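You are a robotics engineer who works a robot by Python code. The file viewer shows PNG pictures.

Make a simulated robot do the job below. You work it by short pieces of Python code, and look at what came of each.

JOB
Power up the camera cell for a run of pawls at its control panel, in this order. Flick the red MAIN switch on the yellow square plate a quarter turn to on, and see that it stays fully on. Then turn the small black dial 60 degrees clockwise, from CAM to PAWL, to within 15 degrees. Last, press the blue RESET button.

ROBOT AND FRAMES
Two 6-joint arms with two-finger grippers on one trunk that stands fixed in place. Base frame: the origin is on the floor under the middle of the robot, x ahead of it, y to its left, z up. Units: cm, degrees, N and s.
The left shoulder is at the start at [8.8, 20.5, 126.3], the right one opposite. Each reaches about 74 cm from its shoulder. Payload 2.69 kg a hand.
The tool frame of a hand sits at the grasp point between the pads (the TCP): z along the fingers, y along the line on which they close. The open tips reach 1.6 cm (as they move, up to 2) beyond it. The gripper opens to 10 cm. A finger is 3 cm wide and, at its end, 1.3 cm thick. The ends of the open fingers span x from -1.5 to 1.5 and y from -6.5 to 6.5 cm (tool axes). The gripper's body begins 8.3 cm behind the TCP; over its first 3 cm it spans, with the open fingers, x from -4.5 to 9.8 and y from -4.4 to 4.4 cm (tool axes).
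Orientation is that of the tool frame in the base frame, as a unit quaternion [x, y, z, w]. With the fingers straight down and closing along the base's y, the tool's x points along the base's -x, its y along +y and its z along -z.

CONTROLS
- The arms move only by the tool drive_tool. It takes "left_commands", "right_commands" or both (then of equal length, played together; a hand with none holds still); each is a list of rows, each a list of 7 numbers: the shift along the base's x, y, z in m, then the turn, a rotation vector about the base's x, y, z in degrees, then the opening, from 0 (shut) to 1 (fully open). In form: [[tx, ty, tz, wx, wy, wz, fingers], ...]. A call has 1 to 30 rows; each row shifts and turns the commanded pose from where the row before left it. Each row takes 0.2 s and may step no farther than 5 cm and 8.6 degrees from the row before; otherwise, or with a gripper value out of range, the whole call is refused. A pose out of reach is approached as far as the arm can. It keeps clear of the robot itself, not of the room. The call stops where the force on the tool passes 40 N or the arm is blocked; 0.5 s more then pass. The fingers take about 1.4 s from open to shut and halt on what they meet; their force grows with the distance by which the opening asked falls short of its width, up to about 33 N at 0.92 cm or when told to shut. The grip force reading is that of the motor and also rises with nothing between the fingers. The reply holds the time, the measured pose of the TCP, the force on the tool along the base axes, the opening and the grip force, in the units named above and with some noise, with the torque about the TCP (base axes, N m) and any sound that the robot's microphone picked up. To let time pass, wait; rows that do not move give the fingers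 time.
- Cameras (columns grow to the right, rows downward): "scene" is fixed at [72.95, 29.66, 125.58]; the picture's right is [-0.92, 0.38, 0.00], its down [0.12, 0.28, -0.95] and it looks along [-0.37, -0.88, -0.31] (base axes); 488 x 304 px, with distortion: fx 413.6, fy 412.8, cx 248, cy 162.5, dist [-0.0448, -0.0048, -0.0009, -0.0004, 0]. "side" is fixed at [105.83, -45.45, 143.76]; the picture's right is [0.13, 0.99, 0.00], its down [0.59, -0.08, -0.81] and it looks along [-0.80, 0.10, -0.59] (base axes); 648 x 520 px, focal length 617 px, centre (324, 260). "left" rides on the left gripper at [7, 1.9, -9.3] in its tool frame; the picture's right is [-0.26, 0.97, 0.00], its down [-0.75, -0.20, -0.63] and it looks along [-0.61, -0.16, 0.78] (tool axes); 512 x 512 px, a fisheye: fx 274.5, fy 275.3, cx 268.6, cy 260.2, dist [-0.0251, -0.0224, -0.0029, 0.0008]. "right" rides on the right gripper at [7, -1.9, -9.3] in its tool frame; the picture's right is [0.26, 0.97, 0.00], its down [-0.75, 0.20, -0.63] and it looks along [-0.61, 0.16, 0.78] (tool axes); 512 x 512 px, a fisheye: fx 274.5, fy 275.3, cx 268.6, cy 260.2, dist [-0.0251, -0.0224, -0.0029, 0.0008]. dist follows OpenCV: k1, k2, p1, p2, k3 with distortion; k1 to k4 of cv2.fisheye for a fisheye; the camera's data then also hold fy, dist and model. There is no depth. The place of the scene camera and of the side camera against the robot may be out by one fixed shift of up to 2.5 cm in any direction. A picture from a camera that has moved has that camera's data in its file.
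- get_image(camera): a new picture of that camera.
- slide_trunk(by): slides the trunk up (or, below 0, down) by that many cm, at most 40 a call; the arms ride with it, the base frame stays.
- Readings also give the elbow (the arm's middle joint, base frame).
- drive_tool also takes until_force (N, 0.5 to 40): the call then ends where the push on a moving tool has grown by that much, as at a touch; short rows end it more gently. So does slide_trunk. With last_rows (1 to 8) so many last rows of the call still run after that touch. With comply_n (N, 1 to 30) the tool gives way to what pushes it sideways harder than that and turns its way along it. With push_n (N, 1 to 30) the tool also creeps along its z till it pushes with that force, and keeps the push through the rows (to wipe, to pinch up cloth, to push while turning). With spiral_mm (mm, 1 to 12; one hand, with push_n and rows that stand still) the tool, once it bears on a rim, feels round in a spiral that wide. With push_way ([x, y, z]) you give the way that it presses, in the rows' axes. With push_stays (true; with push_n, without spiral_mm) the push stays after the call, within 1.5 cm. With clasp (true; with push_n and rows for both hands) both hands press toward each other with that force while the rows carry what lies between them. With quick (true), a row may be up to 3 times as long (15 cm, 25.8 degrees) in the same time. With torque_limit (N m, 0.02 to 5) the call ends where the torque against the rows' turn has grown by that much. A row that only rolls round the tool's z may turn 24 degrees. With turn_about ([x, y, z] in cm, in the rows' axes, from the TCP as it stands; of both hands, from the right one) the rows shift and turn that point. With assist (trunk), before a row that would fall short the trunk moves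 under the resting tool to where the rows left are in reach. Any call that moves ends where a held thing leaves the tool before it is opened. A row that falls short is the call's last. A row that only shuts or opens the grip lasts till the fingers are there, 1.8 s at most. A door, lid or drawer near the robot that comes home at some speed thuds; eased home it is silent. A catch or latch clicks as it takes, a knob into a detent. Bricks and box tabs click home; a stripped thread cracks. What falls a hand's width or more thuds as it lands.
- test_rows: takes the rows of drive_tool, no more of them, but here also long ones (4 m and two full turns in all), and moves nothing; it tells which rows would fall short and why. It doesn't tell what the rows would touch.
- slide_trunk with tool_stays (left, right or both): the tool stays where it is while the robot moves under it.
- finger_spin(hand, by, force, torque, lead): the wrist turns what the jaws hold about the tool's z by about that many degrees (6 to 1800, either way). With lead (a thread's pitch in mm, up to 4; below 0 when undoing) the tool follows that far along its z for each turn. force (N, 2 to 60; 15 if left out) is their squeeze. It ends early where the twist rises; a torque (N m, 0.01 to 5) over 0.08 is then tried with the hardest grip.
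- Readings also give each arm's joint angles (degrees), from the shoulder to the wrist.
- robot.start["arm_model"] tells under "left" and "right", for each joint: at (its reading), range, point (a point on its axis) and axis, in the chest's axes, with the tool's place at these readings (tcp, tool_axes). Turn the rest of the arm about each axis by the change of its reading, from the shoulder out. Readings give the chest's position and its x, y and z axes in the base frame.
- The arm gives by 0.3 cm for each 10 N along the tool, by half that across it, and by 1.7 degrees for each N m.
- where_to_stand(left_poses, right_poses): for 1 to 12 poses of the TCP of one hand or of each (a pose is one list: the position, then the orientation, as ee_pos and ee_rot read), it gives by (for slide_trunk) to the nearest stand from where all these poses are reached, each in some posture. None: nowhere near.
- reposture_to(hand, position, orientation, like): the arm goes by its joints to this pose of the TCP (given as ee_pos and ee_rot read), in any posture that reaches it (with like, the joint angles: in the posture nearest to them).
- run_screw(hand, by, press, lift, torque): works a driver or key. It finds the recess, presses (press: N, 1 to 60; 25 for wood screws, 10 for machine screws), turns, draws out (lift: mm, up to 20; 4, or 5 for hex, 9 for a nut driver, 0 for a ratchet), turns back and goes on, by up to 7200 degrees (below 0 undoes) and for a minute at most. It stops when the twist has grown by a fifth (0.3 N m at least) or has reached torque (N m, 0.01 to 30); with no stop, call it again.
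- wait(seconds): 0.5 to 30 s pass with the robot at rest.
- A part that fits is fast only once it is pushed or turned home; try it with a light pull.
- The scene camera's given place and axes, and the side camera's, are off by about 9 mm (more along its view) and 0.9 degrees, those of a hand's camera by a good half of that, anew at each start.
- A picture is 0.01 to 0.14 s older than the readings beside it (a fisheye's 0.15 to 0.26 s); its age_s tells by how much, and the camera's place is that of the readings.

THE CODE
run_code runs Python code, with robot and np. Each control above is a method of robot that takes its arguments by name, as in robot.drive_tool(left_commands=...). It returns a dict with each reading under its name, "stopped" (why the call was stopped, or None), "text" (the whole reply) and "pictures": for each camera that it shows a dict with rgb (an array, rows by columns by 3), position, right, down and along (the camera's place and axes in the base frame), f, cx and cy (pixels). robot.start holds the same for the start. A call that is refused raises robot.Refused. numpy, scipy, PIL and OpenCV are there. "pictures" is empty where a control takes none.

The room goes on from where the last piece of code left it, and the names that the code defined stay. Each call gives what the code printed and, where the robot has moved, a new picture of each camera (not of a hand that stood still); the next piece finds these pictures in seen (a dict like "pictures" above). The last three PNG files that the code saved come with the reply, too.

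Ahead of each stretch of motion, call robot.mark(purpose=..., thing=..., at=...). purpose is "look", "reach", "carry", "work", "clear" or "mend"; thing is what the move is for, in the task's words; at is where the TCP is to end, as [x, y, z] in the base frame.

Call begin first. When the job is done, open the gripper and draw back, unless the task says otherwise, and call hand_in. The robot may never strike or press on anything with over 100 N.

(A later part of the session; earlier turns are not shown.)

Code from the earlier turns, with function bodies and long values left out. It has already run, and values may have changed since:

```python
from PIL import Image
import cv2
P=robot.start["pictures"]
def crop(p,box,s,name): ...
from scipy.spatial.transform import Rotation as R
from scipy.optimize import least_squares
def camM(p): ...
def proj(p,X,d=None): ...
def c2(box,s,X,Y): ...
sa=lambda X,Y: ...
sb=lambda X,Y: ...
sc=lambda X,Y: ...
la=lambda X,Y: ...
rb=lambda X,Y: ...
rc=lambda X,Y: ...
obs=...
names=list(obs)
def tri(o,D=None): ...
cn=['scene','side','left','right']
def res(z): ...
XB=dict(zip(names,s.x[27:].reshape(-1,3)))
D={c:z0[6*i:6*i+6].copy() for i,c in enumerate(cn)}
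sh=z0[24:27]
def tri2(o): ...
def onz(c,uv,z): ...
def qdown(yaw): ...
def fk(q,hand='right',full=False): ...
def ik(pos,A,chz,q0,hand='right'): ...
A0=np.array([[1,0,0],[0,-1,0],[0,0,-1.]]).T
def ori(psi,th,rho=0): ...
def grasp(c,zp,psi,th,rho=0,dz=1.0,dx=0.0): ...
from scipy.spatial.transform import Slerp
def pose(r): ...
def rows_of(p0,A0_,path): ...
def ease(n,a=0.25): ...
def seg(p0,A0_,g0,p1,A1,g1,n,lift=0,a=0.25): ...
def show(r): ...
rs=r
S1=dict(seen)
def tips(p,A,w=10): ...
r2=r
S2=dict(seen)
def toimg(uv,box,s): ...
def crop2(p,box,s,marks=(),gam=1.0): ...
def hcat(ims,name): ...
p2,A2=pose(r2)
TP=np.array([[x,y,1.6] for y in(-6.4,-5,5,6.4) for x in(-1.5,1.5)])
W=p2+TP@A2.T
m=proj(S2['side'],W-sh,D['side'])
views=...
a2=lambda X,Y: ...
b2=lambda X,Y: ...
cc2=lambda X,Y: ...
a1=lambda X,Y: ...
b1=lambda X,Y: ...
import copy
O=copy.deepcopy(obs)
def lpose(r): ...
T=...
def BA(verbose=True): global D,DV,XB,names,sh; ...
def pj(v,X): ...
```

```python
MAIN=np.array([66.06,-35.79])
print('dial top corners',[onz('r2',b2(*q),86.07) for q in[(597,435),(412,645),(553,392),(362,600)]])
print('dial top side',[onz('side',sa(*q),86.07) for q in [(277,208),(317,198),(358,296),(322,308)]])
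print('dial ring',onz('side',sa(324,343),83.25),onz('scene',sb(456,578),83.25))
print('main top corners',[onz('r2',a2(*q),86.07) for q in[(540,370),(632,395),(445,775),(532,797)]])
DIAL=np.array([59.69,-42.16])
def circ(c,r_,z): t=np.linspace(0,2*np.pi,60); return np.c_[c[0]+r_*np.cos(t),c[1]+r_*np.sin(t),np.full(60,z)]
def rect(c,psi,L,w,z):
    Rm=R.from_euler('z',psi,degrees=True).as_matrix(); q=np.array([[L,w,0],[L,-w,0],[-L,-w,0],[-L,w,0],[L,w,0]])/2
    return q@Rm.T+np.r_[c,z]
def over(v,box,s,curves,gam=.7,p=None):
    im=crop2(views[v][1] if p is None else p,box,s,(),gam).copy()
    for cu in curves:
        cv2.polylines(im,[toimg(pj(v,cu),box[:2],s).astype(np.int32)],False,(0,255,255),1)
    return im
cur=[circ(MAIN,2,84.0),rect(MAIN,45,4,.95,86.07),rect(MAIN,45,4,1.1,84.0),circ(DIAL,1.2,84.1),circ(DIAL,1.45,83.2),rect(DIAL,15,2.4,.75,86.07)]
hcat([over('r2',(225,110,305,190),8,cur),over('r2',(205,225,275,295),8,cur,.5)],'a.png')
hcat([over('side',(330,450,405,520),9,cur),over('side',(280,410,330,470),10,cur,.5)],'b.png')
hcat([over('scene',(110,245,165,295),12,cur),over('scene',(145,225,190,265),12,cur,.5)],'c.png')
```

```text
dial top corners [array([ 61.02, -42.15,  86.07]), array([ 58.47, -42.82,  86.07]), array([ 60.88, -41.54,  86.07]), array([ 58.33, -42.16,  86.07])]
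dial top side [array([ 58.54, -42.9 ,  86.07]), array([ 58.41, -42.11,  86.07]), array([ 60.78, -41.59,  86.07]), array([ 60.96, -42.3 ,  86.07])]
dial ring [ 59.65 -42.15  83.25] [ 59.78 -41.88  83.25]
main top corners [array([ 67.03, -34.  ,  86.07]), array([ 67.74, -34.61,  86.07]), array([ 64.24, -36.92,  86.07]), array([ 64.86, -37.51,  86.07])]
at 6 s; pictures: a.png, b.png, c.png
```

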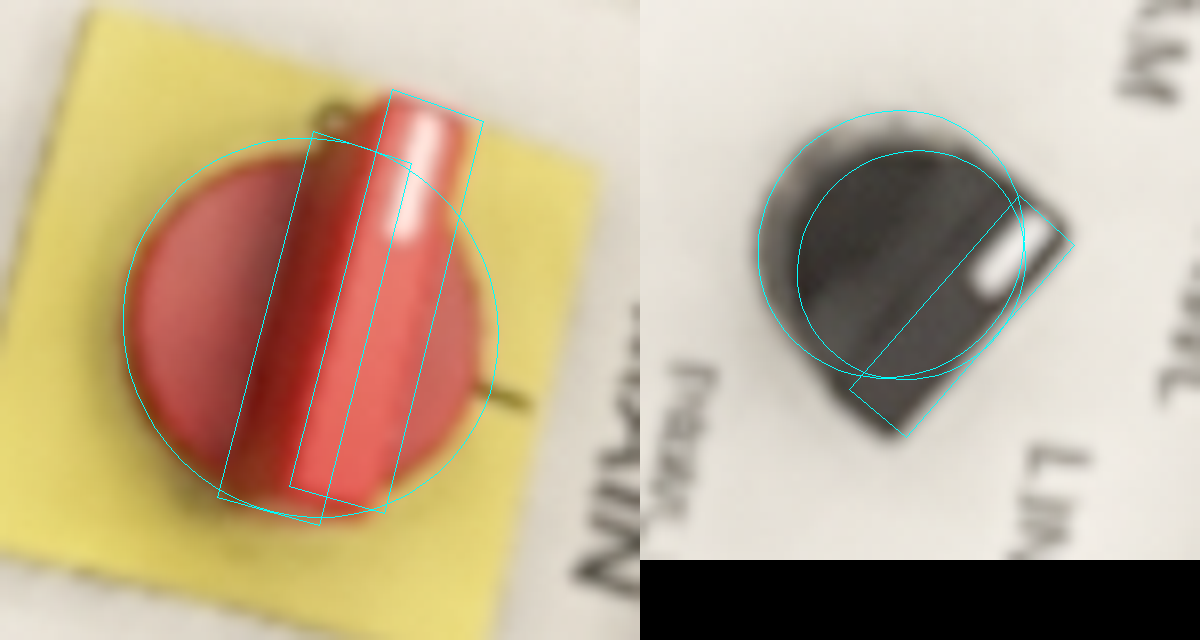

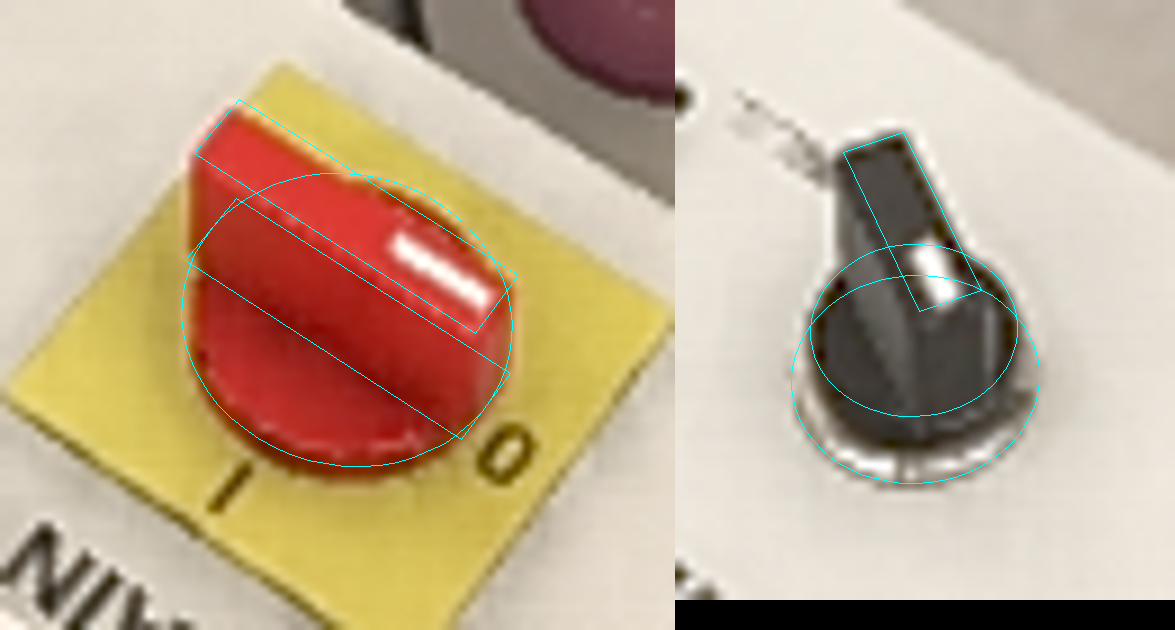

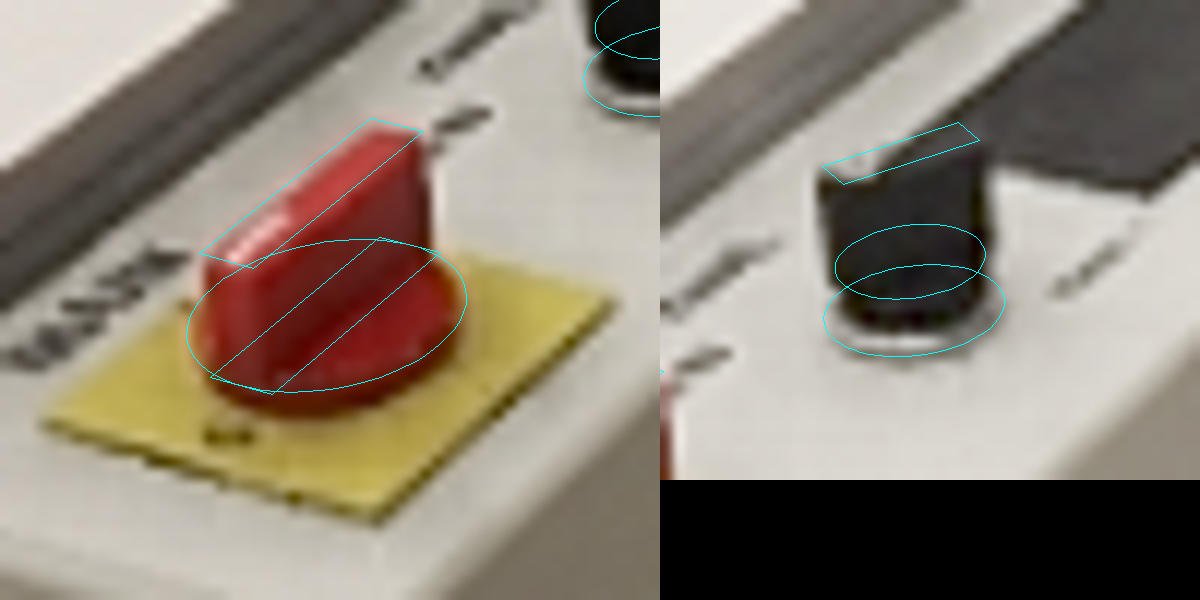

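```python
MAIN=np.array([66.03,-35.78]); DIAL=np.array([59.67,-42.18])
def ori(psi,th,rho=0):
    return (R.from_euler('z',psi,degrees=True)*R.from_euler('y',-th,degrees=True)*R.from_euler('x',-rho,degrees=True)).as_matrix()@A0
p0,Ac=pose(r2)
pp,Ap=grasp(MAIN,85.3,45,28,11.5,1.4+3.2)
path=seg(p0,Ac,1,pp,Ap,0.3,7)
path=[(p,A,g) for (p,A,_),g in zip(path,[.85,.7,.55,.42,.3,.3,.3])]
rows=rows_of(p0,Ac,path)
chk=path+[(*grasp(MAIN,85.3,45,28,11.5,1.4),.3)]+[(*grasp(MAIN,85.3,45-a,28,11.5-22*a/90,1.4),.1) for a in np.linspace(0,93,13)[1:]]
print(robot.test_rows(right_commands=rows_of(p0,Ac,chk))['text'])
q=np.array(r2['right_joint angles'])
for p,A,g in [chk[i] for i in (6,7,13,19)]:
    q,e=ik(p,A,102.9,q); print(p.round(1),q.round(0),round(e,2))
robot.mark(purpose="reach",thing="red MAIN switch",at=[float(x) for x in pp])
r3=robot.drive_tool(right_commands=rows); show(r3); cmd=(pp,Ap); print(pp)
```

```text
every row is in reach
[ 63.9 -36.6  89.3] [  62.   47.    0.   41. -130.   87.  -57.] 0.0
[ 65.4 -36.   86.5] [  63.   44.    0.   33. -132.   81.  -60.] 0.0
[ 65.4 -35.8  86.5] [  60.   41.    0.   46. -146.   85.   -9.] 0.0
[ 65.4 -35.5  86.5] [  60.   37.    0.   54. -160.   90.   38.] 0.0
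stopped None
time_s 7.5
right_ee_pos [63.99, -36.71, 89.26]
right_ee_rot [0.9, 0.349, 0.261, 0.0]
right_contact_force [0.6, -0.3, 0.0]
right_wrist_torque [0.02, 0.03, -0.01]
right_opening 2.95
right_grip_force 0.1
right_joint angles [61.7, 47.0, 0.0, 40.4, -130.5, 86.8, -57.3]
chest position [0.02, 0.01, 102.87]
  > right joints allow a turn about the tool's z of: [230.0, -110.0]
[ 63.88512756 -36.62790779  89.28002193]
at 8 s; pictures: scene, right, side
```

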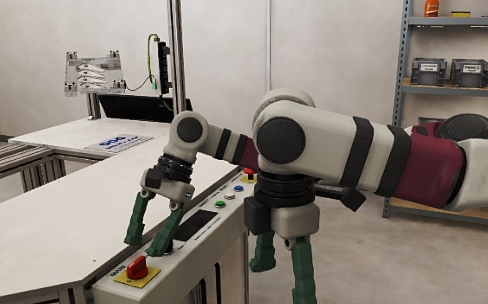

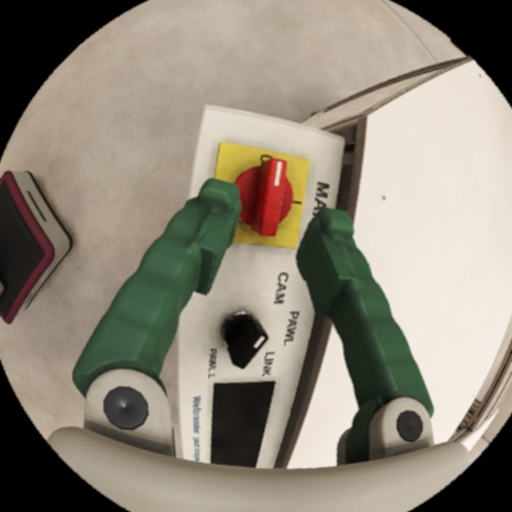

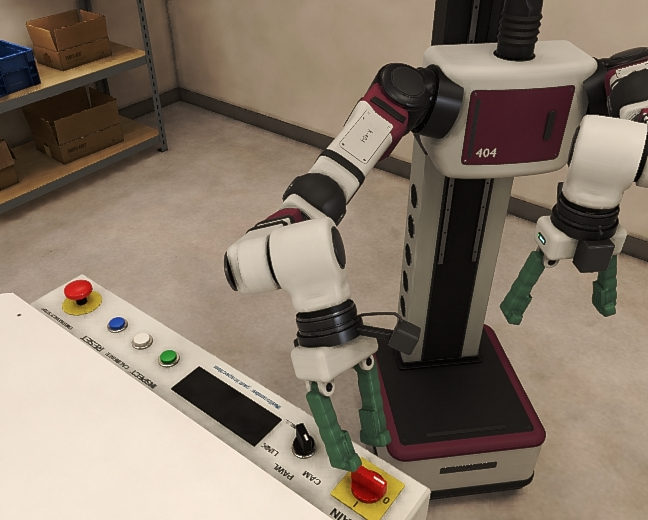

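```python
S3=dict(seen); views['r3']=('right',S3['right'])
p3,A3=pose(r3)
def tipm(p,A,w,z=1.6): return [p+np.array([[-1.5,s*w/2,z],[1.5,s*w/2,z],[1.5,s*(w/2+1.3),z],[-1.5,s*(w/2+1.3),z],[-1.5,s*w/2,z]])@A.T for s in(-1,1)]
cur=[circ(MAIN,1.95,84.0),rect(MAIN,45,3.9,.95,86.07),rect(MAIN,45,6,6,83.2),rect(DIAL,15,2.6,.75,86.07)]+tipm(p3,A3,2.95)
hcat([over('r3',(185,135,365,385),5,cur)],'a.png')
hcat([over('side',(295,360,410,520),6,cur,p=S3['side']),over('scene',(110,175,200,295),8,cur,p=S3['scene'])],'b.png')
```

```text
at 8 s; pictures: a.png, b.png
```

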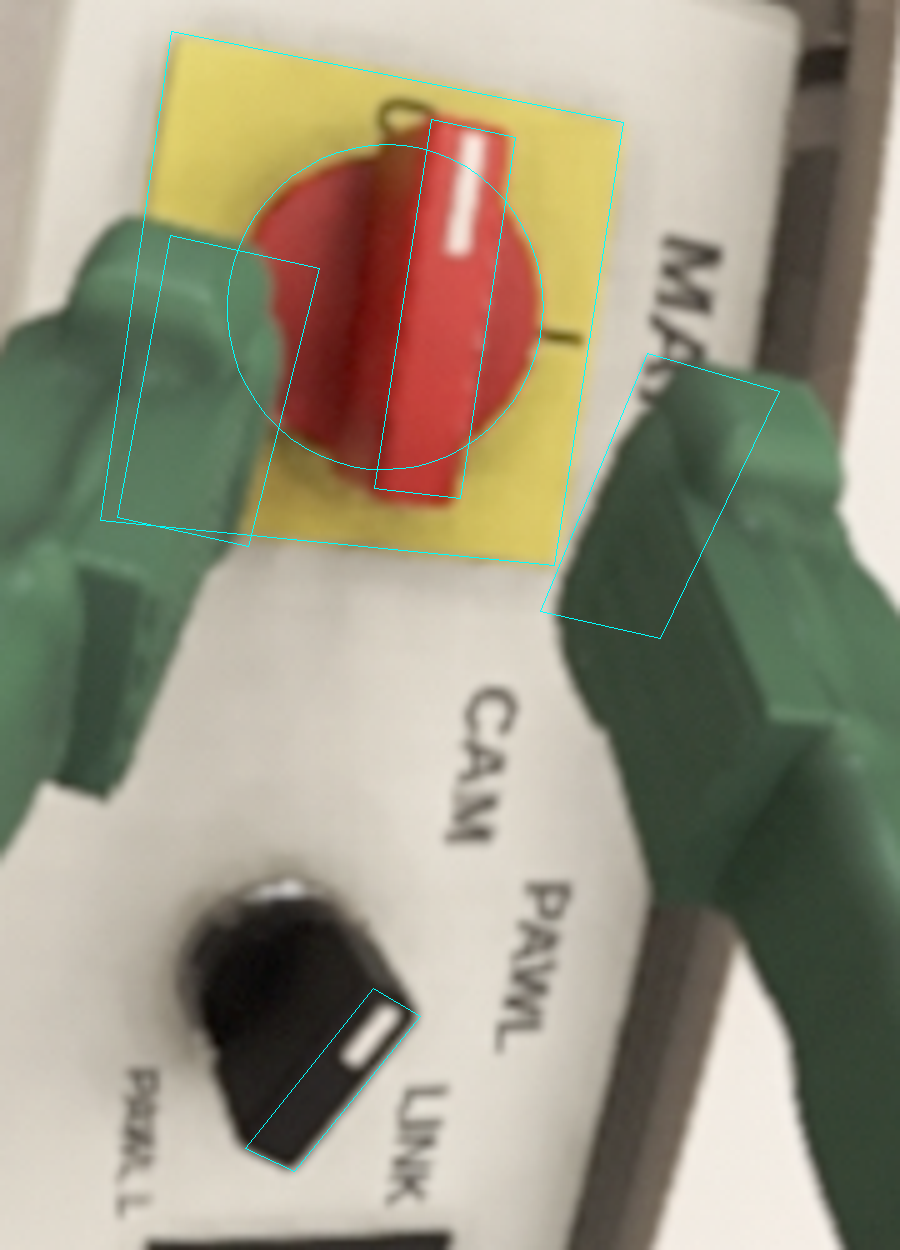

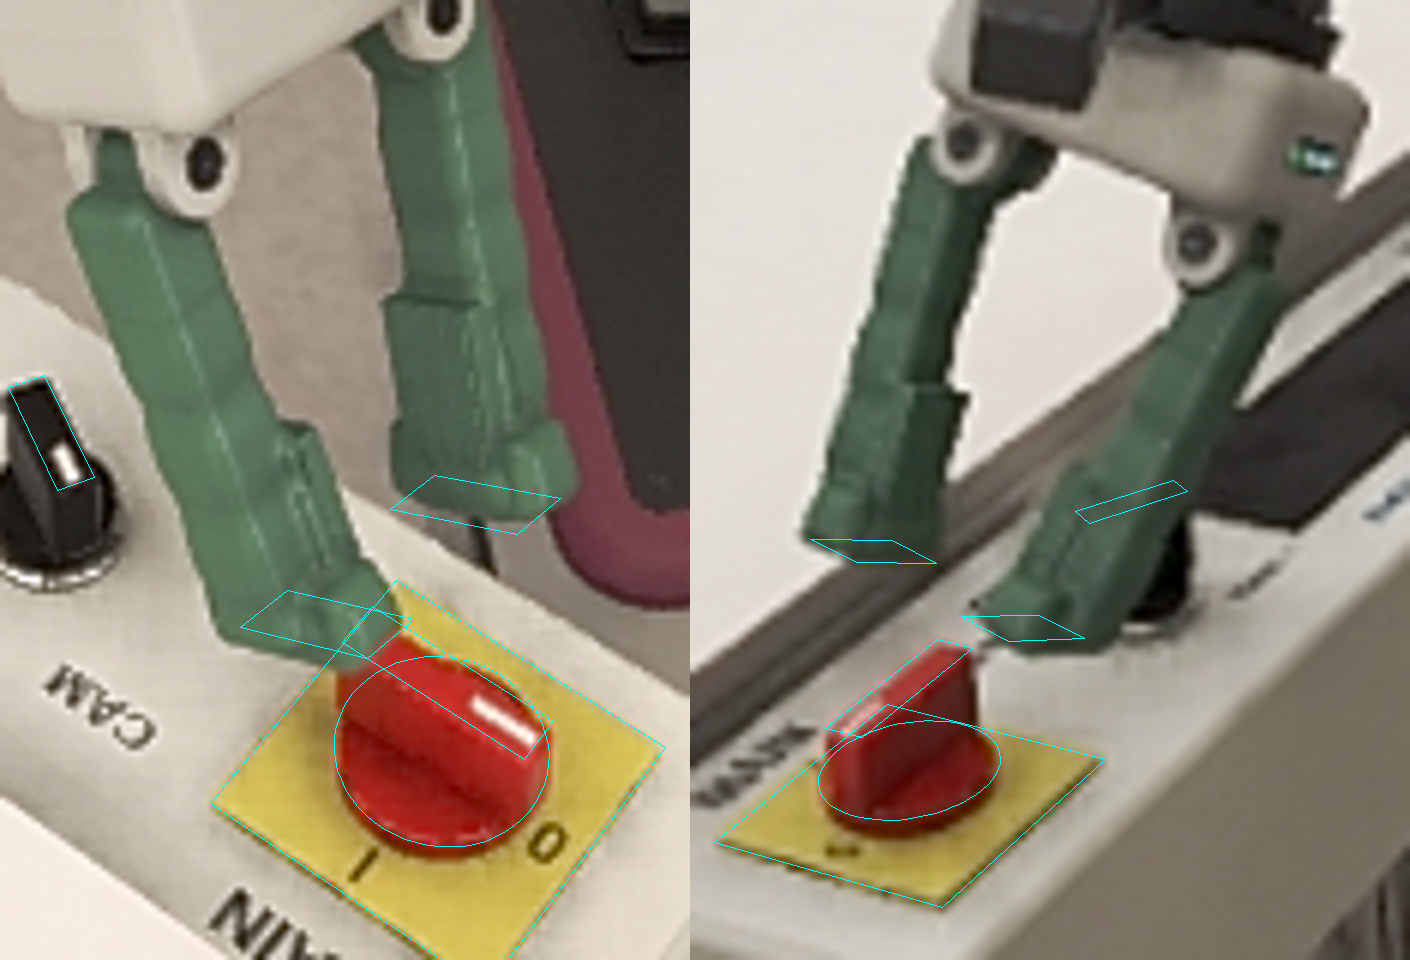

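```python
pg,Ag=grasp(MAIN,85.3,45,28,11.5,1.45)
path=seg(p3,A3,.3,pg,Ag,.2,4)+[(pg,Ag,.03)]
robot.mark(purpose="reach",thing="red MAIN switch",at=[float(x) for x in pg])
r4=robot.drive_tool(right_commands=rows_of(p3,A3,path)); show(r4); print(pg)
```

```text
stopped None
time_s 9.4
right_ee_pos [65.5, -36.04, 86.47]
right_ee_rot [0.902, 0.345, 0.26, 0.001]
right_contact_force [6.6, -3.6, 0.7]
right_wrist_torque [-0.03, -0.1, 0.03]
right_opening 1.03
right_grip_force 24.5
right_joint angles [62.5, 44.0, 0.0, 34.1, -132.5, 81.4, -59.6]
chest position [0.08, -0.21, 102.92]
  > right joints allow a turn about the tool's z of: [230.0, -110.0]
[ 65.3538989  -36.04727528  86.55457213]
at 9 s; pictures: scene, right, side
```

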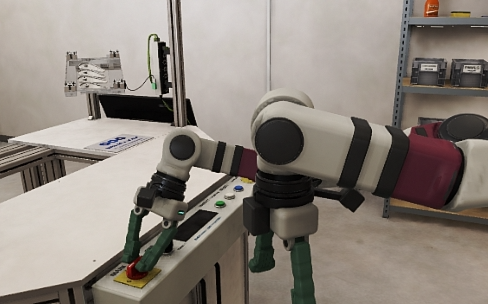

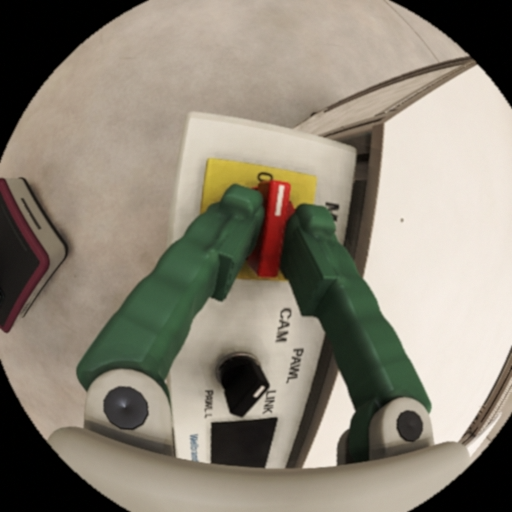

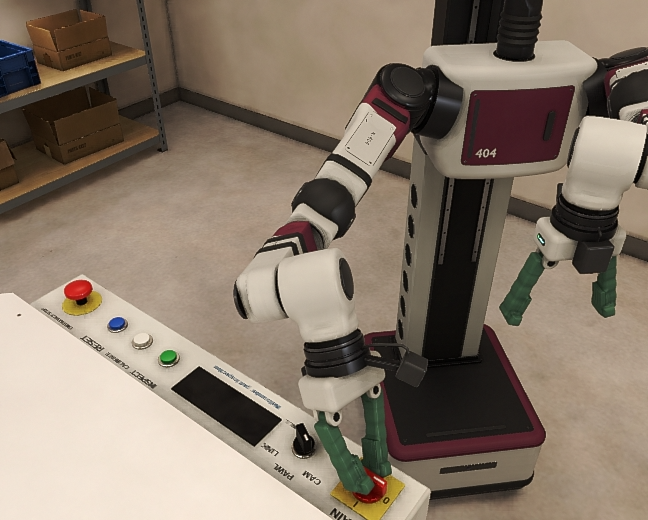

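```python
M2=np.array([66.09,-35.83])
path=[]
for s_ in ease(15,.2):
    a=91.5*s_
    path.append((*grasp(M2,85.3,45-a,28,11.5-22*a/90,1.45),.03))
rows=rows_of(pg,Ag,path); print(np.linalg.norm(np.array(rows)[:,3:6],axis=1).round(1))
robot.mark(purpose="work",thing="red MAIN switch",at=[float(x) for x in path[-1][0]])
r5=robot.drive_tool(right_commands=rows,torque_limit=0.9); show(r5); print(path[-1][0],R.from_matrix(path[-1][1]).as_quat().round(3))
```

```text
[1.2 3.5 5.8 6.9 6.9 6.9 6.9 6.9 6.9 6.9 6.9 6.9 5.8 3.5 1.2]
stopped None
time_s 12.8
right_ee_pos [65.36, -35.24, 86.51]
right_ee_rot [0.898, -0.358, 0.256, 0.011]
right_contact_force [2.3, 3.3, -0.8]
right_wrist_torque [-0.06, 0.09, 0.26]
right_opening 1.03
right_grip_force 19.5
right_joint angles [60.3, 37.4, 0.0, 54.0, -159.7, 89.7, 36.7]
chest position [0.13, 0.07, 102.93]
  > right joints allow a turn about the tool's z of: [130.0, -210.0]
  > heard: click
[ 65.43152789 -35.53323608  86.55731685] [ 0.897 -0.36   0.258  0.011]
at 13 s; pictures: scene, right, side
```

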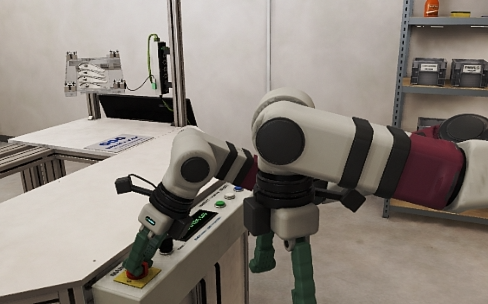

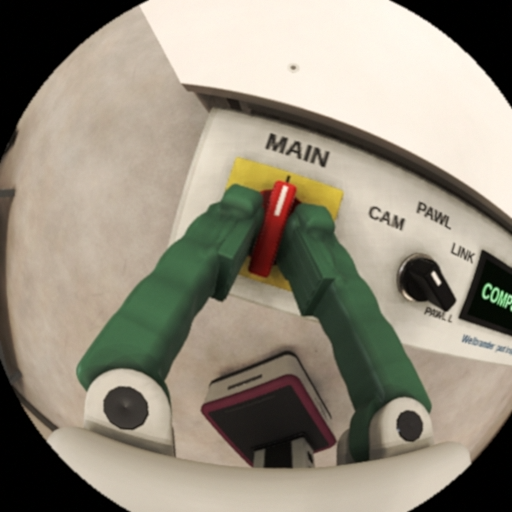

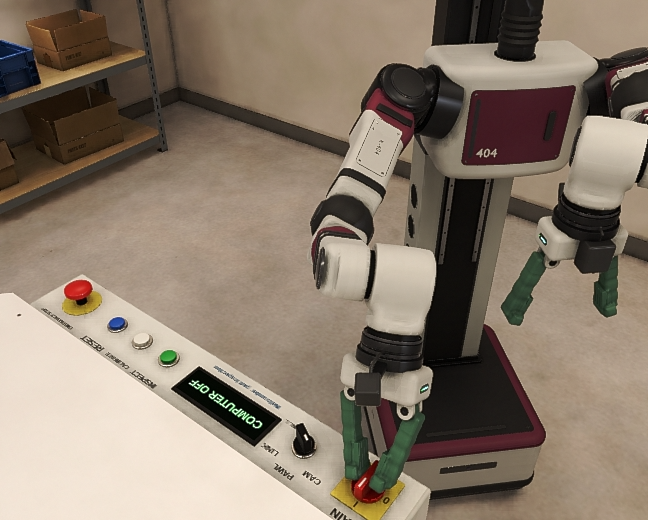

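```python
S5=dict(seen); views['r5']=('right',S5['right'])
cur=[rect(MAIN,-45,3.9,.95,86.07),rect(MAIN,45,6,6,83.2),rect(DIAL,15,2.6,.75,86.07)]
hcat([over('r5',(215,135,355,305),6,cur),over('r5',(380,230,470,330),6,cur)],'a.png')
Image.fromarray(crop2(S5['side'],(160,350,420,520),4)).rotate(180).save('b.png')
```

```text
at 13 s; pictures: a.png, b.png
```

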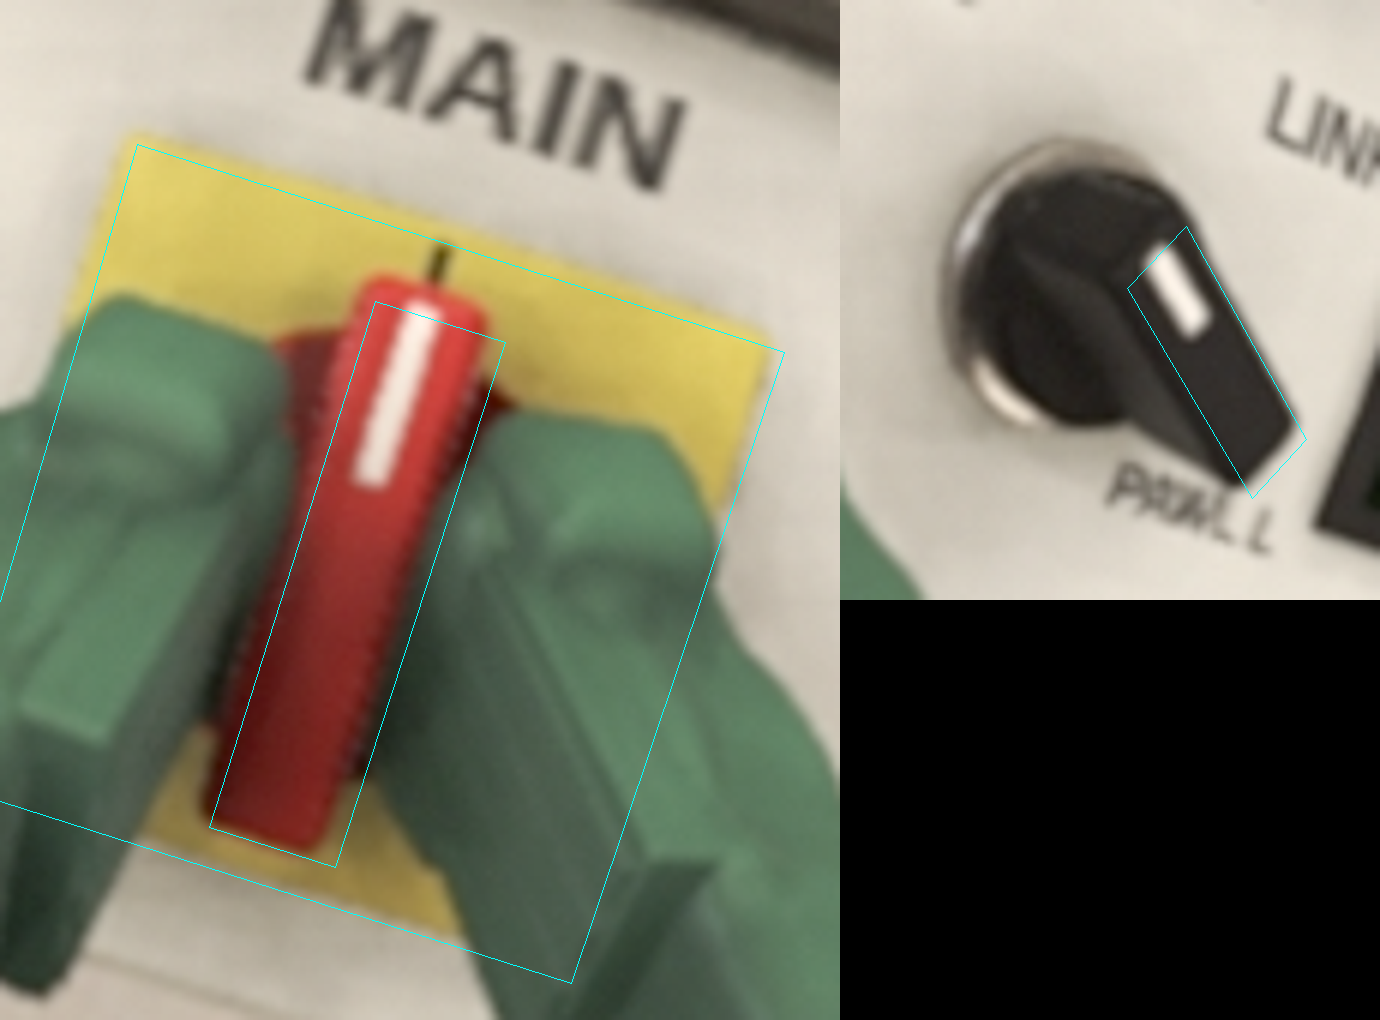

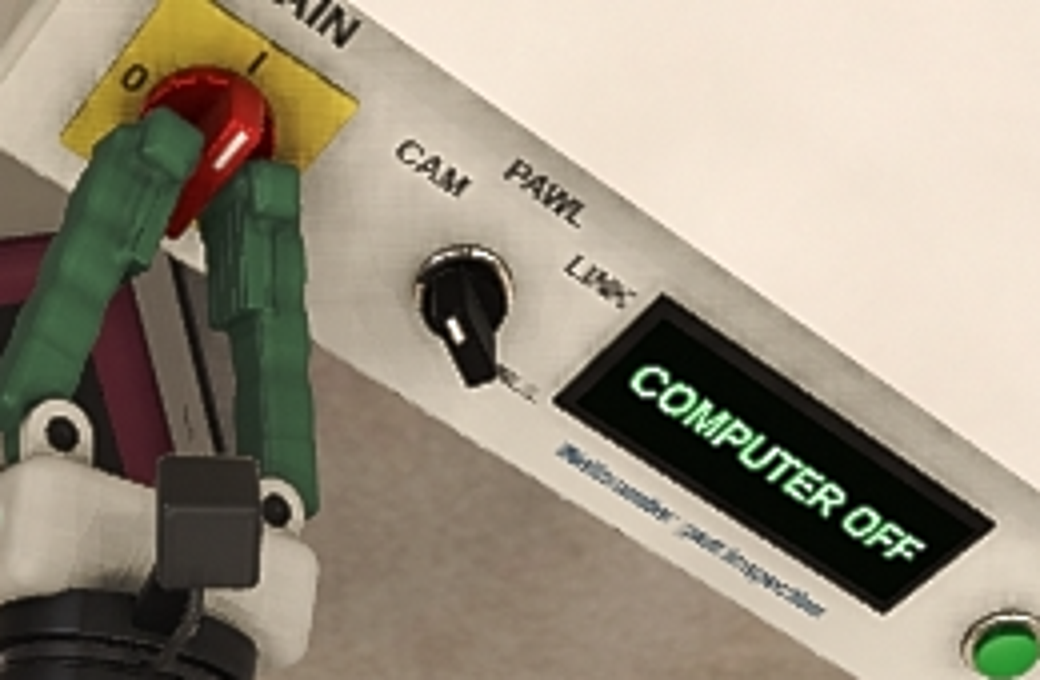

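```python
a3=lambda X,Y:c2((185,135),5,X,Y); a5=lambda X,Y:c2((215,135),6,X,Y); b5=lambda X,Y:c2((380,230),6,X-840,Y)
O['y_fl']['r3']=a3(177,35); O['y_bl']['r3']=a3(621,123); O['y_br']['r3']=a3(553,566)
O['mmark']['r3']=a3(466,194); O['dmark']['r3']=a3(371,1037); O['dmark']['r5']=b5(1176,291)
O['y_bl']['r5']=a5(131,128); O['y_br']['r5']=a5(772,334)
O['screw']['r3']=(383.5,197); O['screw']['r5']=(293,67.5)
BA(False)
print('plate centre',np.mean([XB[n] for n in('y_fr','y_fl','y_br','y_bl')],0).round(2))
zt=XB['dmark'][2]
for v,pts in (('r2',[b2(*q) for q in[(597,435),(412,645),(553,392),(362,600)]]),('r3',[a3(*q) for q in[(417,1014),(293,1170),(374,990),(246,1146)]]),('r5',[b5(*q) for q in[(1182,226),(1300,430),(1122,284),(1240,490)]])):
    C=np.array([onz(v,q,zt) for q in pts]); d=(C[0]+C[2]-C[1]-C[3]); print(v,C.mean(0).round(2),np.degrees(np.arctan2(d[1],d[0])).round(1))
print({v:DV[v].round(2) for v in DV})
```

```text
cost 33.87604432745168 {'scene': array([ 0.26,  0.47, -0.2 ,  0.61,  0.47, -0.36]), 'side': array([-0.37, -0.3 , -0.49,  0.31, -0.53, -0.08]), 'left': array([ 0.57,  0.02, -0.11,  0.13,  0.11,  0.56]), 'right': array([-0.13,  0.24,  0.61,  0.18, -0.4 ,  0.35])} [-1.5  -0.43 -0.41] {'s': array([ 1.16493897,  3.21274852, -7.66059656]), 'p': array([ 0.99770997,  4.30559921, -2.31415833])}
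blue [ 35.27 -66.41  83.82] [0.11 0.11 0.16]
white [ 39.17 -62.59  83.85] [0.1  0.1  0.16]
green [ 43.01 -58.69  83.83] [0.08 0.07 0.14]
y_fr [ 61.87 -35.82  83.21] [0.06 0.04 0.13]
y_fl [ 66.1  -31.6   83.17] [0.05 0.04 0.13]
y_br [ 66.1  -40.02  83.21] [0.06 0.04 0.13]
y_bl [ 70.34 -35.8   83.17] [0.06 0.04 0.15]
d_fr [ 44.87 -54.62  83.22] [0.08 0.07 0.14]
d_br [ 48.41 -58.11  83.22] [0.08 0.07 0.14]
d_fl [ 55.21 -44.41  83.12] [0.07 0.05 0.14]
d_bl [ 58.7  -47.92  83.12] [0.07 0.06 0.15]
estop [ 29.3  -72.31  85.94] [0.12 0.12 0.17]
mmark [ 66.95 -34.91  86.1 ] [0.06 0.03 0.13]
dmark [ 60.44 -41.97  86.1 ] [0.06 0.04 0.13]
screw [ 72.96 -40.56  85.03] [0.08 0.06 0.16]
plate centre [ 66.1  -35.81  83.19]
r2 [ 59.69 -42.18  86.1 ] 14.1
r3 [ 59.71 -42.15  86.1 ] 14.8
r5 [ 59.64 -42.15  86.1 ] 14.8
{'left': array([ 0.  ,  0.01, -0.  ,  0.01,  0.01,  0.03]), 'right': array([ 0.01,  0.  , -0.01,  0.01, -0.04,  0.  ]), 'r1': array([ 0.01,  0.02, -0.01,  0.04, -0.  ,  0.05]), 'r2': array([ 0.01, -0.01,  0.03, -0.03,  0.  , -0.05]), 'r3': array([ 0.01, -0.03,  0.01, -0.04, -0.02, -0.01]), 'r5': array([ 0.04,  0.05, -0.  ,  0.06, -0.04,  0.  ])}
at 13 s; pictures: none, as the robot has not moved
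```

```python
MAIN=np.array([66.10,-35.81]); DIAL=np.array([59.68,-42.16])
p5,A5=pose(r5)
pd,Ad=grasp(DIAL,85.3,15,20,0,1.45)
from scipy.interpolate import CubicSpline
def spline(pts,n,a=.2):
    pts=np.array(pts); u=np.r_[0,np.cumsum(np.linalg.norm(np.diff(pts,axis=0),axis=1))]; u/=u[-1]
    cs=CubicSpline(u,pts,bc_type='natural'); s=np.minimum(ease(n,a),1); return cs(s),s
def smooth(s,a,b): x=np.clip((s-a)/(b-a),0,1); return 0.5*x+0.5*x*x*(3-2*x)
up=np.array([0,0,1.])
w1=p5-A5[:,2]*2.4; w3=pd-Ad[:,2]*2.4; w2=(w1+w3)/2+up*1.9
PP,ss=spline([p5,p5-A5[:,2]*1.2,w1,w2,w3,pd-Ad[:,2]*1.2,pd],18)
sl=Slerp([0,1],R.from_matrix([A5,Ad]))
path=[(p5,A5,.24)]+[(p,sl(smooth(s,.14,.86)).as_matrix(),.24) for p,s in zip(PP,ss)]+[(pd,Ad,.02)]
rows=rows_of(p5,A5,path)
print(np.linalg.norm(np.array(rows)[:,3:6],axis=1).round(1))
def barclear(p,A,w,c,psi,L,wd):
    g=np.array([[x,s*(w/2+y),z] for x in np.linspace(-1.5,1.5,7) for s in(-1,1) for y in(0,.7,1.4) for z in(1.7,.8,0)])@A.T+p
    l=(g-np.r_[c,0])@R.from_euler('z',psi,degrees=True).as_matrix()
    d=np.maximum(0,np.c_[abs(l[:,0])-L/2,abs(l[:,1])-wd/2,l[:,2]-86.1]); return np.linalg.norm(d,axis=1).min().round(2)
print([(float(barclear(p,A,2.4,MAIN,-45,3.9,1)),float(barclear(p,A,2.4,DIAL,15,2.6,.75))) for p,A,g in path])
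chk=path+[(*grasp(DIAL,85.3,15-a,20,0,1.45),.02) for a in np.linspace(0,62,9)[1:]]
t=robot.test_rows(right_commands=rows_of(p5,A5,chk))['text']; print(t)
```

```text
[0.  0.  0.  0.  0.6 3.8 5.1 6.  6.6 6.9 6.9 6.6 6.  5.1 3.8 0.6 0.  0.
 0.  0. ]
[(0.48, 5.04), (0.5, 5.03), (0.59, 5.02), (0.64, 5.03), (0.88, 5.05), (1.55, 4.91), (2.07, 4.44), (2.57, 3.69), (3.06, 2.85), (3.83, 2.35), (4.7, 2.27), (5.52, 2.2), (6.3, 1.94), (6.81, 1.7), (6.84, 1.22), (6.37, 0.82), (6.09, 0.82), (5.97, 0.82), (5.94, 0.82), (5.94, 0.82)]
every row is in reach
at 13 s; pictures: scene, side
```

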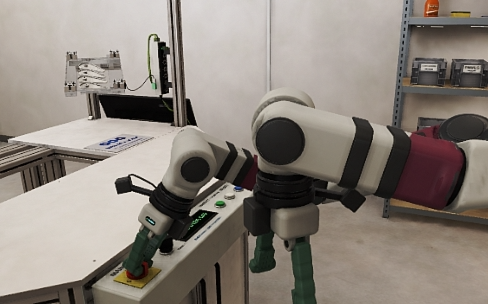

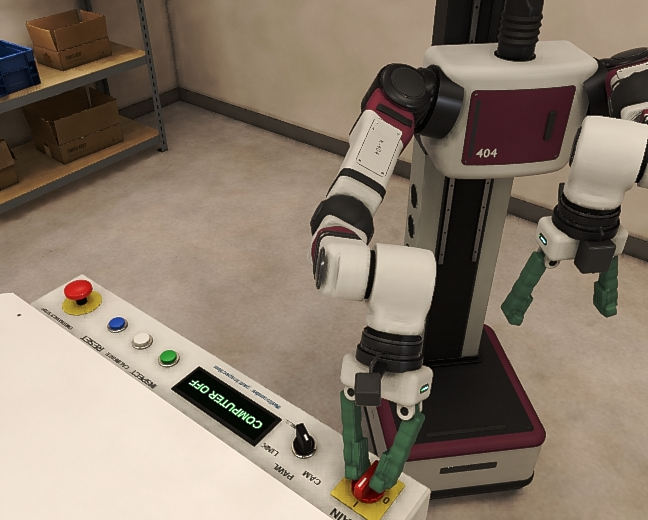

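```python
robot.mark(purpose="clear",thing="red MAIN switch",at=[float(x) for x in p5])
r=robot.drive_tool(right_commands=rows[:1]); print(r['right_opening'],r['right_contact_force'],r['right_ee_pos'])
pa,Aa=pose(r)
robot.mark(purpose="reach",thing="small black dial",at=[float(x) for x in pd])
r6=robot.drive_tool(right_commands=rows_of(pa,Aa,path[1:])); show(r6); print(pd,R.from_matrix(Ad).as_quat().round(3))
```

```text
2.4 [0.5, -1.1, -0.5] [65.38, -35.33, 86.53]
stopped None
time_s 19.3
right_ee_pos [59.12, -42.16, 86.54]
right_ee_rot [0.977, 0.128, 0.17, -0.024]
right_contact_force [-1.1, 4.6, -0.1]
right_wrist_torque [0.01, 0.01, -0.04]
right_opening 1.0
right_grip_force 25.5
right_joint angles [57.2, 52.1, 0.0, 41.9, -133.2, 94.0, -33.5]
chest position [0.02, 0.09, 102.95]
  > right joints allow a turn about the tool's z of: [200.0, -130.0]
[ 59.20096917 -42.28835592  86.6625543 ] [ 0.976  0.129  0.172 -0.023]
at 19 s; pictures: scene, right, side
```

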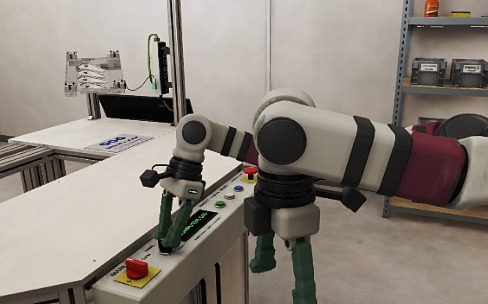

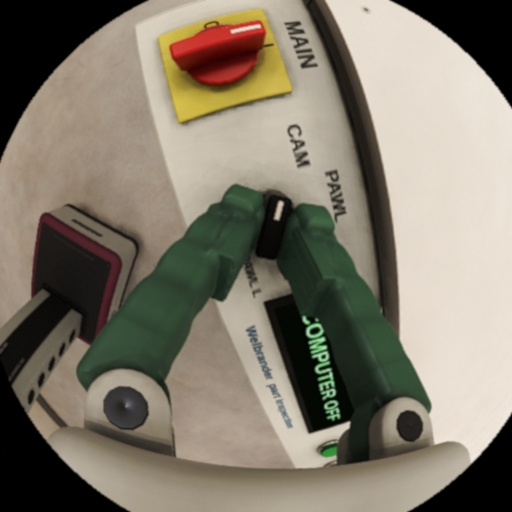

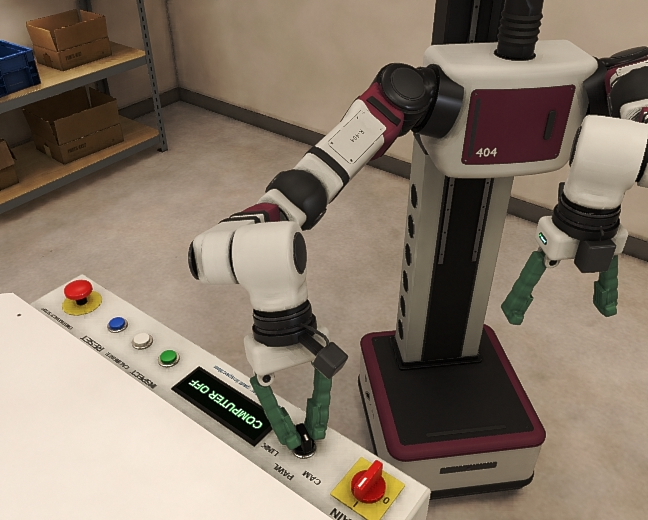

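```python
D2=np.array([59.67,-42.09])
path=[(*grasp(D2,85.3,15-60.5*s_,20,0,1.45),.02) for s_ in ease(11,.22)]
rows=rows_of(pd,Ad,path); print(np.linalg.norm(np.array(rows)[:,3:6],axis=1).round(1))
robot.mark(purpose="work",thing="small black dial",at=[float(x) for x in path[-1][0]])
r7=robot.drive_tool(right_commands=rows,torque_limit=0.7); show(r7); print(path[-1][0],R.from_matrix(path[-1][1]).as_quat().round(3))
```

```text
[1.4 4.3 7.  7.  7.  7.  7.  7.  7.  4.3 1.4]
stopped None
time_s 21.8
right_ee_pos [59.21, -41.56, 86.55]
right_ee_rot [0.909, -0.381, 0.158, 0.065]
right_contact_force [-0.7, 5.6, -0.1]
right_wrist_torque [0.06, 0.13, 0.06]
right_opening 1.0
right_grip_force 24.9
right_joint angles [58.4, 45.4, 0.0, 54.3, -157.1, 102.5, 32.2]
chest position [0.11, 0.01, 102.98]
  > right joints allow a turn about the tool's z of: [140.0, -200.0]
  > heard: click
[ 59.32239862 -41.73627827  86.6625543 ] [ 0.908 -0.381  0.16   0.067]
at 22 s; pictures: scene, right, side
```

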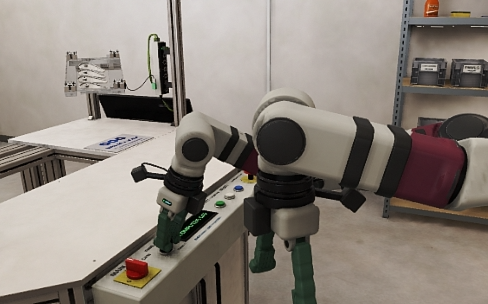

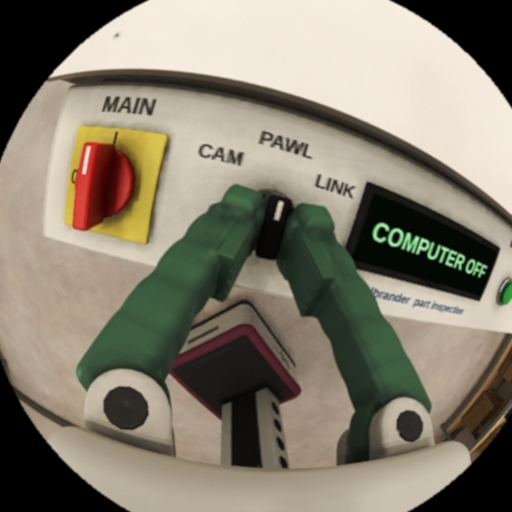

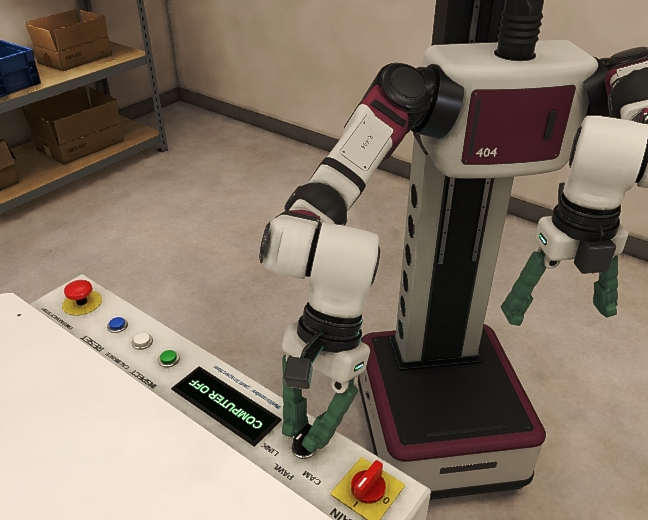

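```python
S7=dict(seen); views['r7']=('right',S7['right'])
p7,A7=pose(r7)
BLUE=XB['blue'].copy()
pb,Ab=grasp(BLUE[:2],BLUE[2]+2.0,-45,13,0,1.6,-0.8)
up=np.array([0,0,1.]); w1=p7-A7[:,2]*2.6
u=(pb-w1); 
PP,ss=spline([p7,p7-A7[:,2]*1.3,w1,w1+u*.1+up*2.0,w1+u*.5+up*3.0,w1+u*.9+up*2.0,pb],17,.35)
sl=Slerp([0,1],R.from_matrix([A7,Ab]))
path=[(p,sl(smooth(s,.12,.9)).as_matrix(),.22 if s<.2 else max(0,.22*(1-(s-.2)/.4))) for p,s in zip(PP,ss)]
rows=rows_of(p7,A7,path)
q=np.array(r7['right_joint angles'])
for (p,A,g),w in zip(path,rows):
    q,e=ik(p,A,102.95,q); print(p.round(1),round(g,2),round(100*np.linalg.norm(w[:3]),1),barclear(p,A,g*10,DIAL,-45,2.6,.8),q.round(0),round(e,2))
print(robot.test_rows(right_commands=rows+[[0,0,-.028,0,0,0,0]])['text'])
```

```text
[ 59.1 -41.5  86.8] 0.22 0.3 0.61 [  59.   45.    0.   55. -157.  103.   32.] 0.0
[ 58.9 -41.3  87.6] 0.22 0.9 0.61 [  59.   46.    0.   56. -157.  105.   33.] 0.0
[ 58.6 -40.9  89. ] 0.22 1.5 1.32 [  60.   46.    0.   58. -157.  107.   33.] 0.0
[ 57.6 -41.8  90.3] 0.22 1.8 2.37 [  59.   49.    0.   60. -154.  110.   33.] 0.0
[ 55.8 -44.2  91. ] 0.22 3.1 3.24 [  57.   53.    0.   61. -150.  110.   32.] 0.0
[ 53.6 -46.9  91.4] 0.18 3.5 5.96 [  54.   59.    0.   63. -145.  110.   30.] 0.0
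[ 51.3 -49.4  91.5] 0.13 3.4 9.26 [  51.   64.    0.   63. -139.  109.   29.] 0.0
[ 49.  -51.8  91.4] 0.08 3.3 12.58 [  47.   69.    0.   63. -133.  108.   27.] 0.0
[ 46.7 -54.2  91.3] 0.03 3.3 16.05 [  43.   73.    0.   61. -128.  106.   25.] 0.0
[ 44.3 -56.8  91.3] 0 3.5 19.65 [  39.   78.    0.   59. -123.  103.   21.] 0.0
[ 42.  -59.5  91.2] 0 3.6 23.15 [  34.   82.    0.   55. -118.  100.   17.] 0.0
[ 39.9 -61.9  90.7] 0 3.2 26.28 [  30.   85.    0.   51. -114.   97.   12.] 0.0
[ 38.2 -63.7  89.9] 0 2.6 28.68 [  27.   87.    0.   47. -110.   95.    8.] 0.0
[ 37.  -65.1  89. ] 0 2.0 30.43 [  23.   88.    0.   45. -108.   92.    5.] 0.0
[ 36.2 -66.   88.2] 0 1.5 31.64 [  21.   88.    0.   43. -106.   90.    3.] 0.0
[ 35.7 -66.5  87.7] 0 0.9 32.37 [  20.   88.    0.   42. -105.   89.    2.] 0.0
[ 35.6 -66.7  87.6] 0 0.3 32.61 [  19.   88.    0.   42. -105.   89.    1.] 0.0
every row is in reach
at 22 s; pictures: scene, side
```

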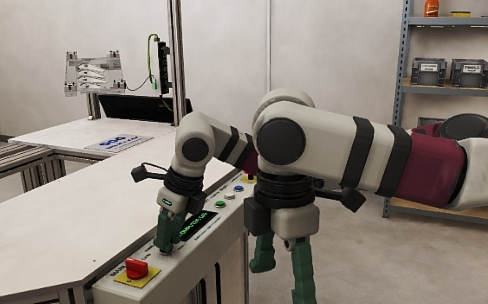

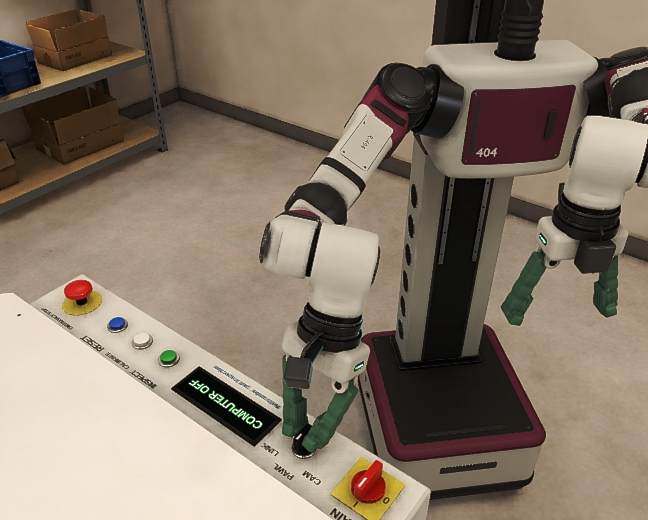

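```python
robot.mark(purpose="clear",thing="small black dial",at=[float(x) for x in p7])
r=robot.drive_tool(right_commands=[[0,0,0,0,0,0,.22]]); print(r['right_opening'],r['right_contact_force'],r['right_ee_pos'])
pa,Aa=pose(r)
path=[(p+(pa-p7)*(1-s),A,g) for (p,A,g),s in zip(path,ss)]
robot.mark(purpose="reach",thing="blue RESET button",at=[float(x) for x in pb])
r8=robot.drive_tool(right_commands=rows_of(pa,Aa,path)); show(r8); print(pb)
```

```text
2.25 [-0.4, 0.4, 0.6] [59.24, -41.58, 86.51]
stopped None
time_s 27.2
right_ee_pos [35.52, -67.07, 87.71]
right_ee_rot [0.916, -0.383, 0.109, 0.045]
right_contact_force [0.0, 0.7, -0.4]
right_wrist_torque [-0.01, 0.0, 0.03]
right_opening 0.0
right_grip_force 31.0
right_joint angles [19.5, 88.0, 0.0, 41.0, -105.1, 87.7, 0.9]
chest position [-0.01, 0.11, 103.3]
  > right joints allow a turn about the tool's z of: [170.0, -170.0]
[ 35.56556881 -66.70713196  87.55988941]
at 27 s; pictures: scene, right, side
```

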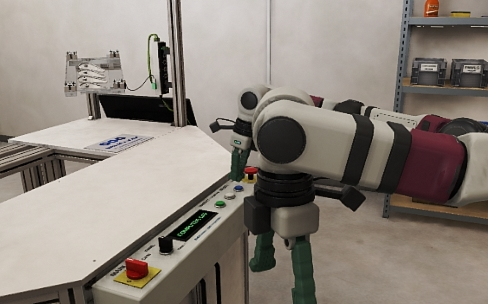

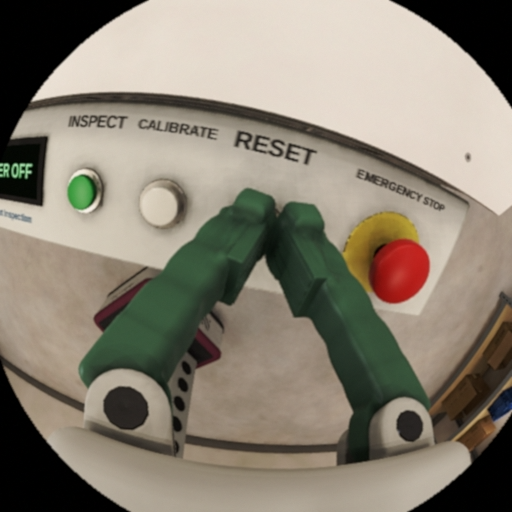

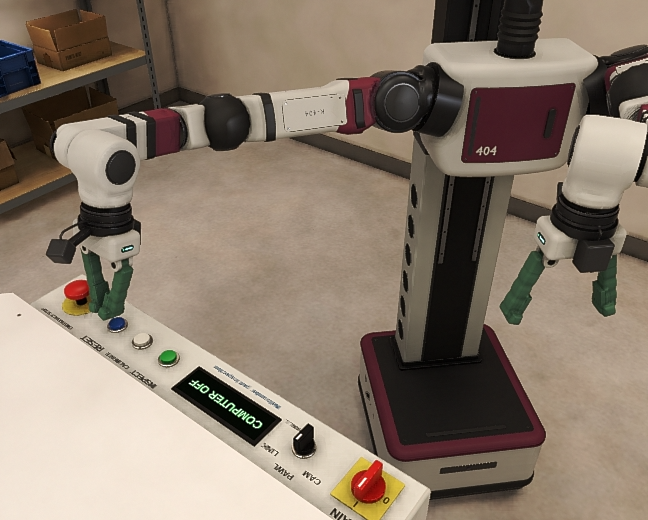

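```python
S8=dict(seen); views['r8']=('right',S8['right'])
p8,A8=pose(r8)
cur=[circ(XB[n][:2],1.0,XB[n][2]) for n in('blue','white','green')]+[circ(XB[n][:2],1.45,83.25) for n in('blue','white','green')]+tipm(p8,A8,0)
hcat([over('r8',(55,150,335,280),5,cur)],'a.png')
hcat([over('side',(60,260,190,375),7,cur,p=S8['side']),over('scene',(205,145,275,215),8,cur,p=S8['scene'])],'b.png')
cur=[rect(MAIN,-45,3.9,.95,86.1),rect(DIAL,-45,2.6,.75,86.1)]
hcat([over('side',(275,410,410,520),9,cur,p=S8['side'])],'c.png')
```

```text
at 27 s; pictures: a.png, b.png, c.png
```

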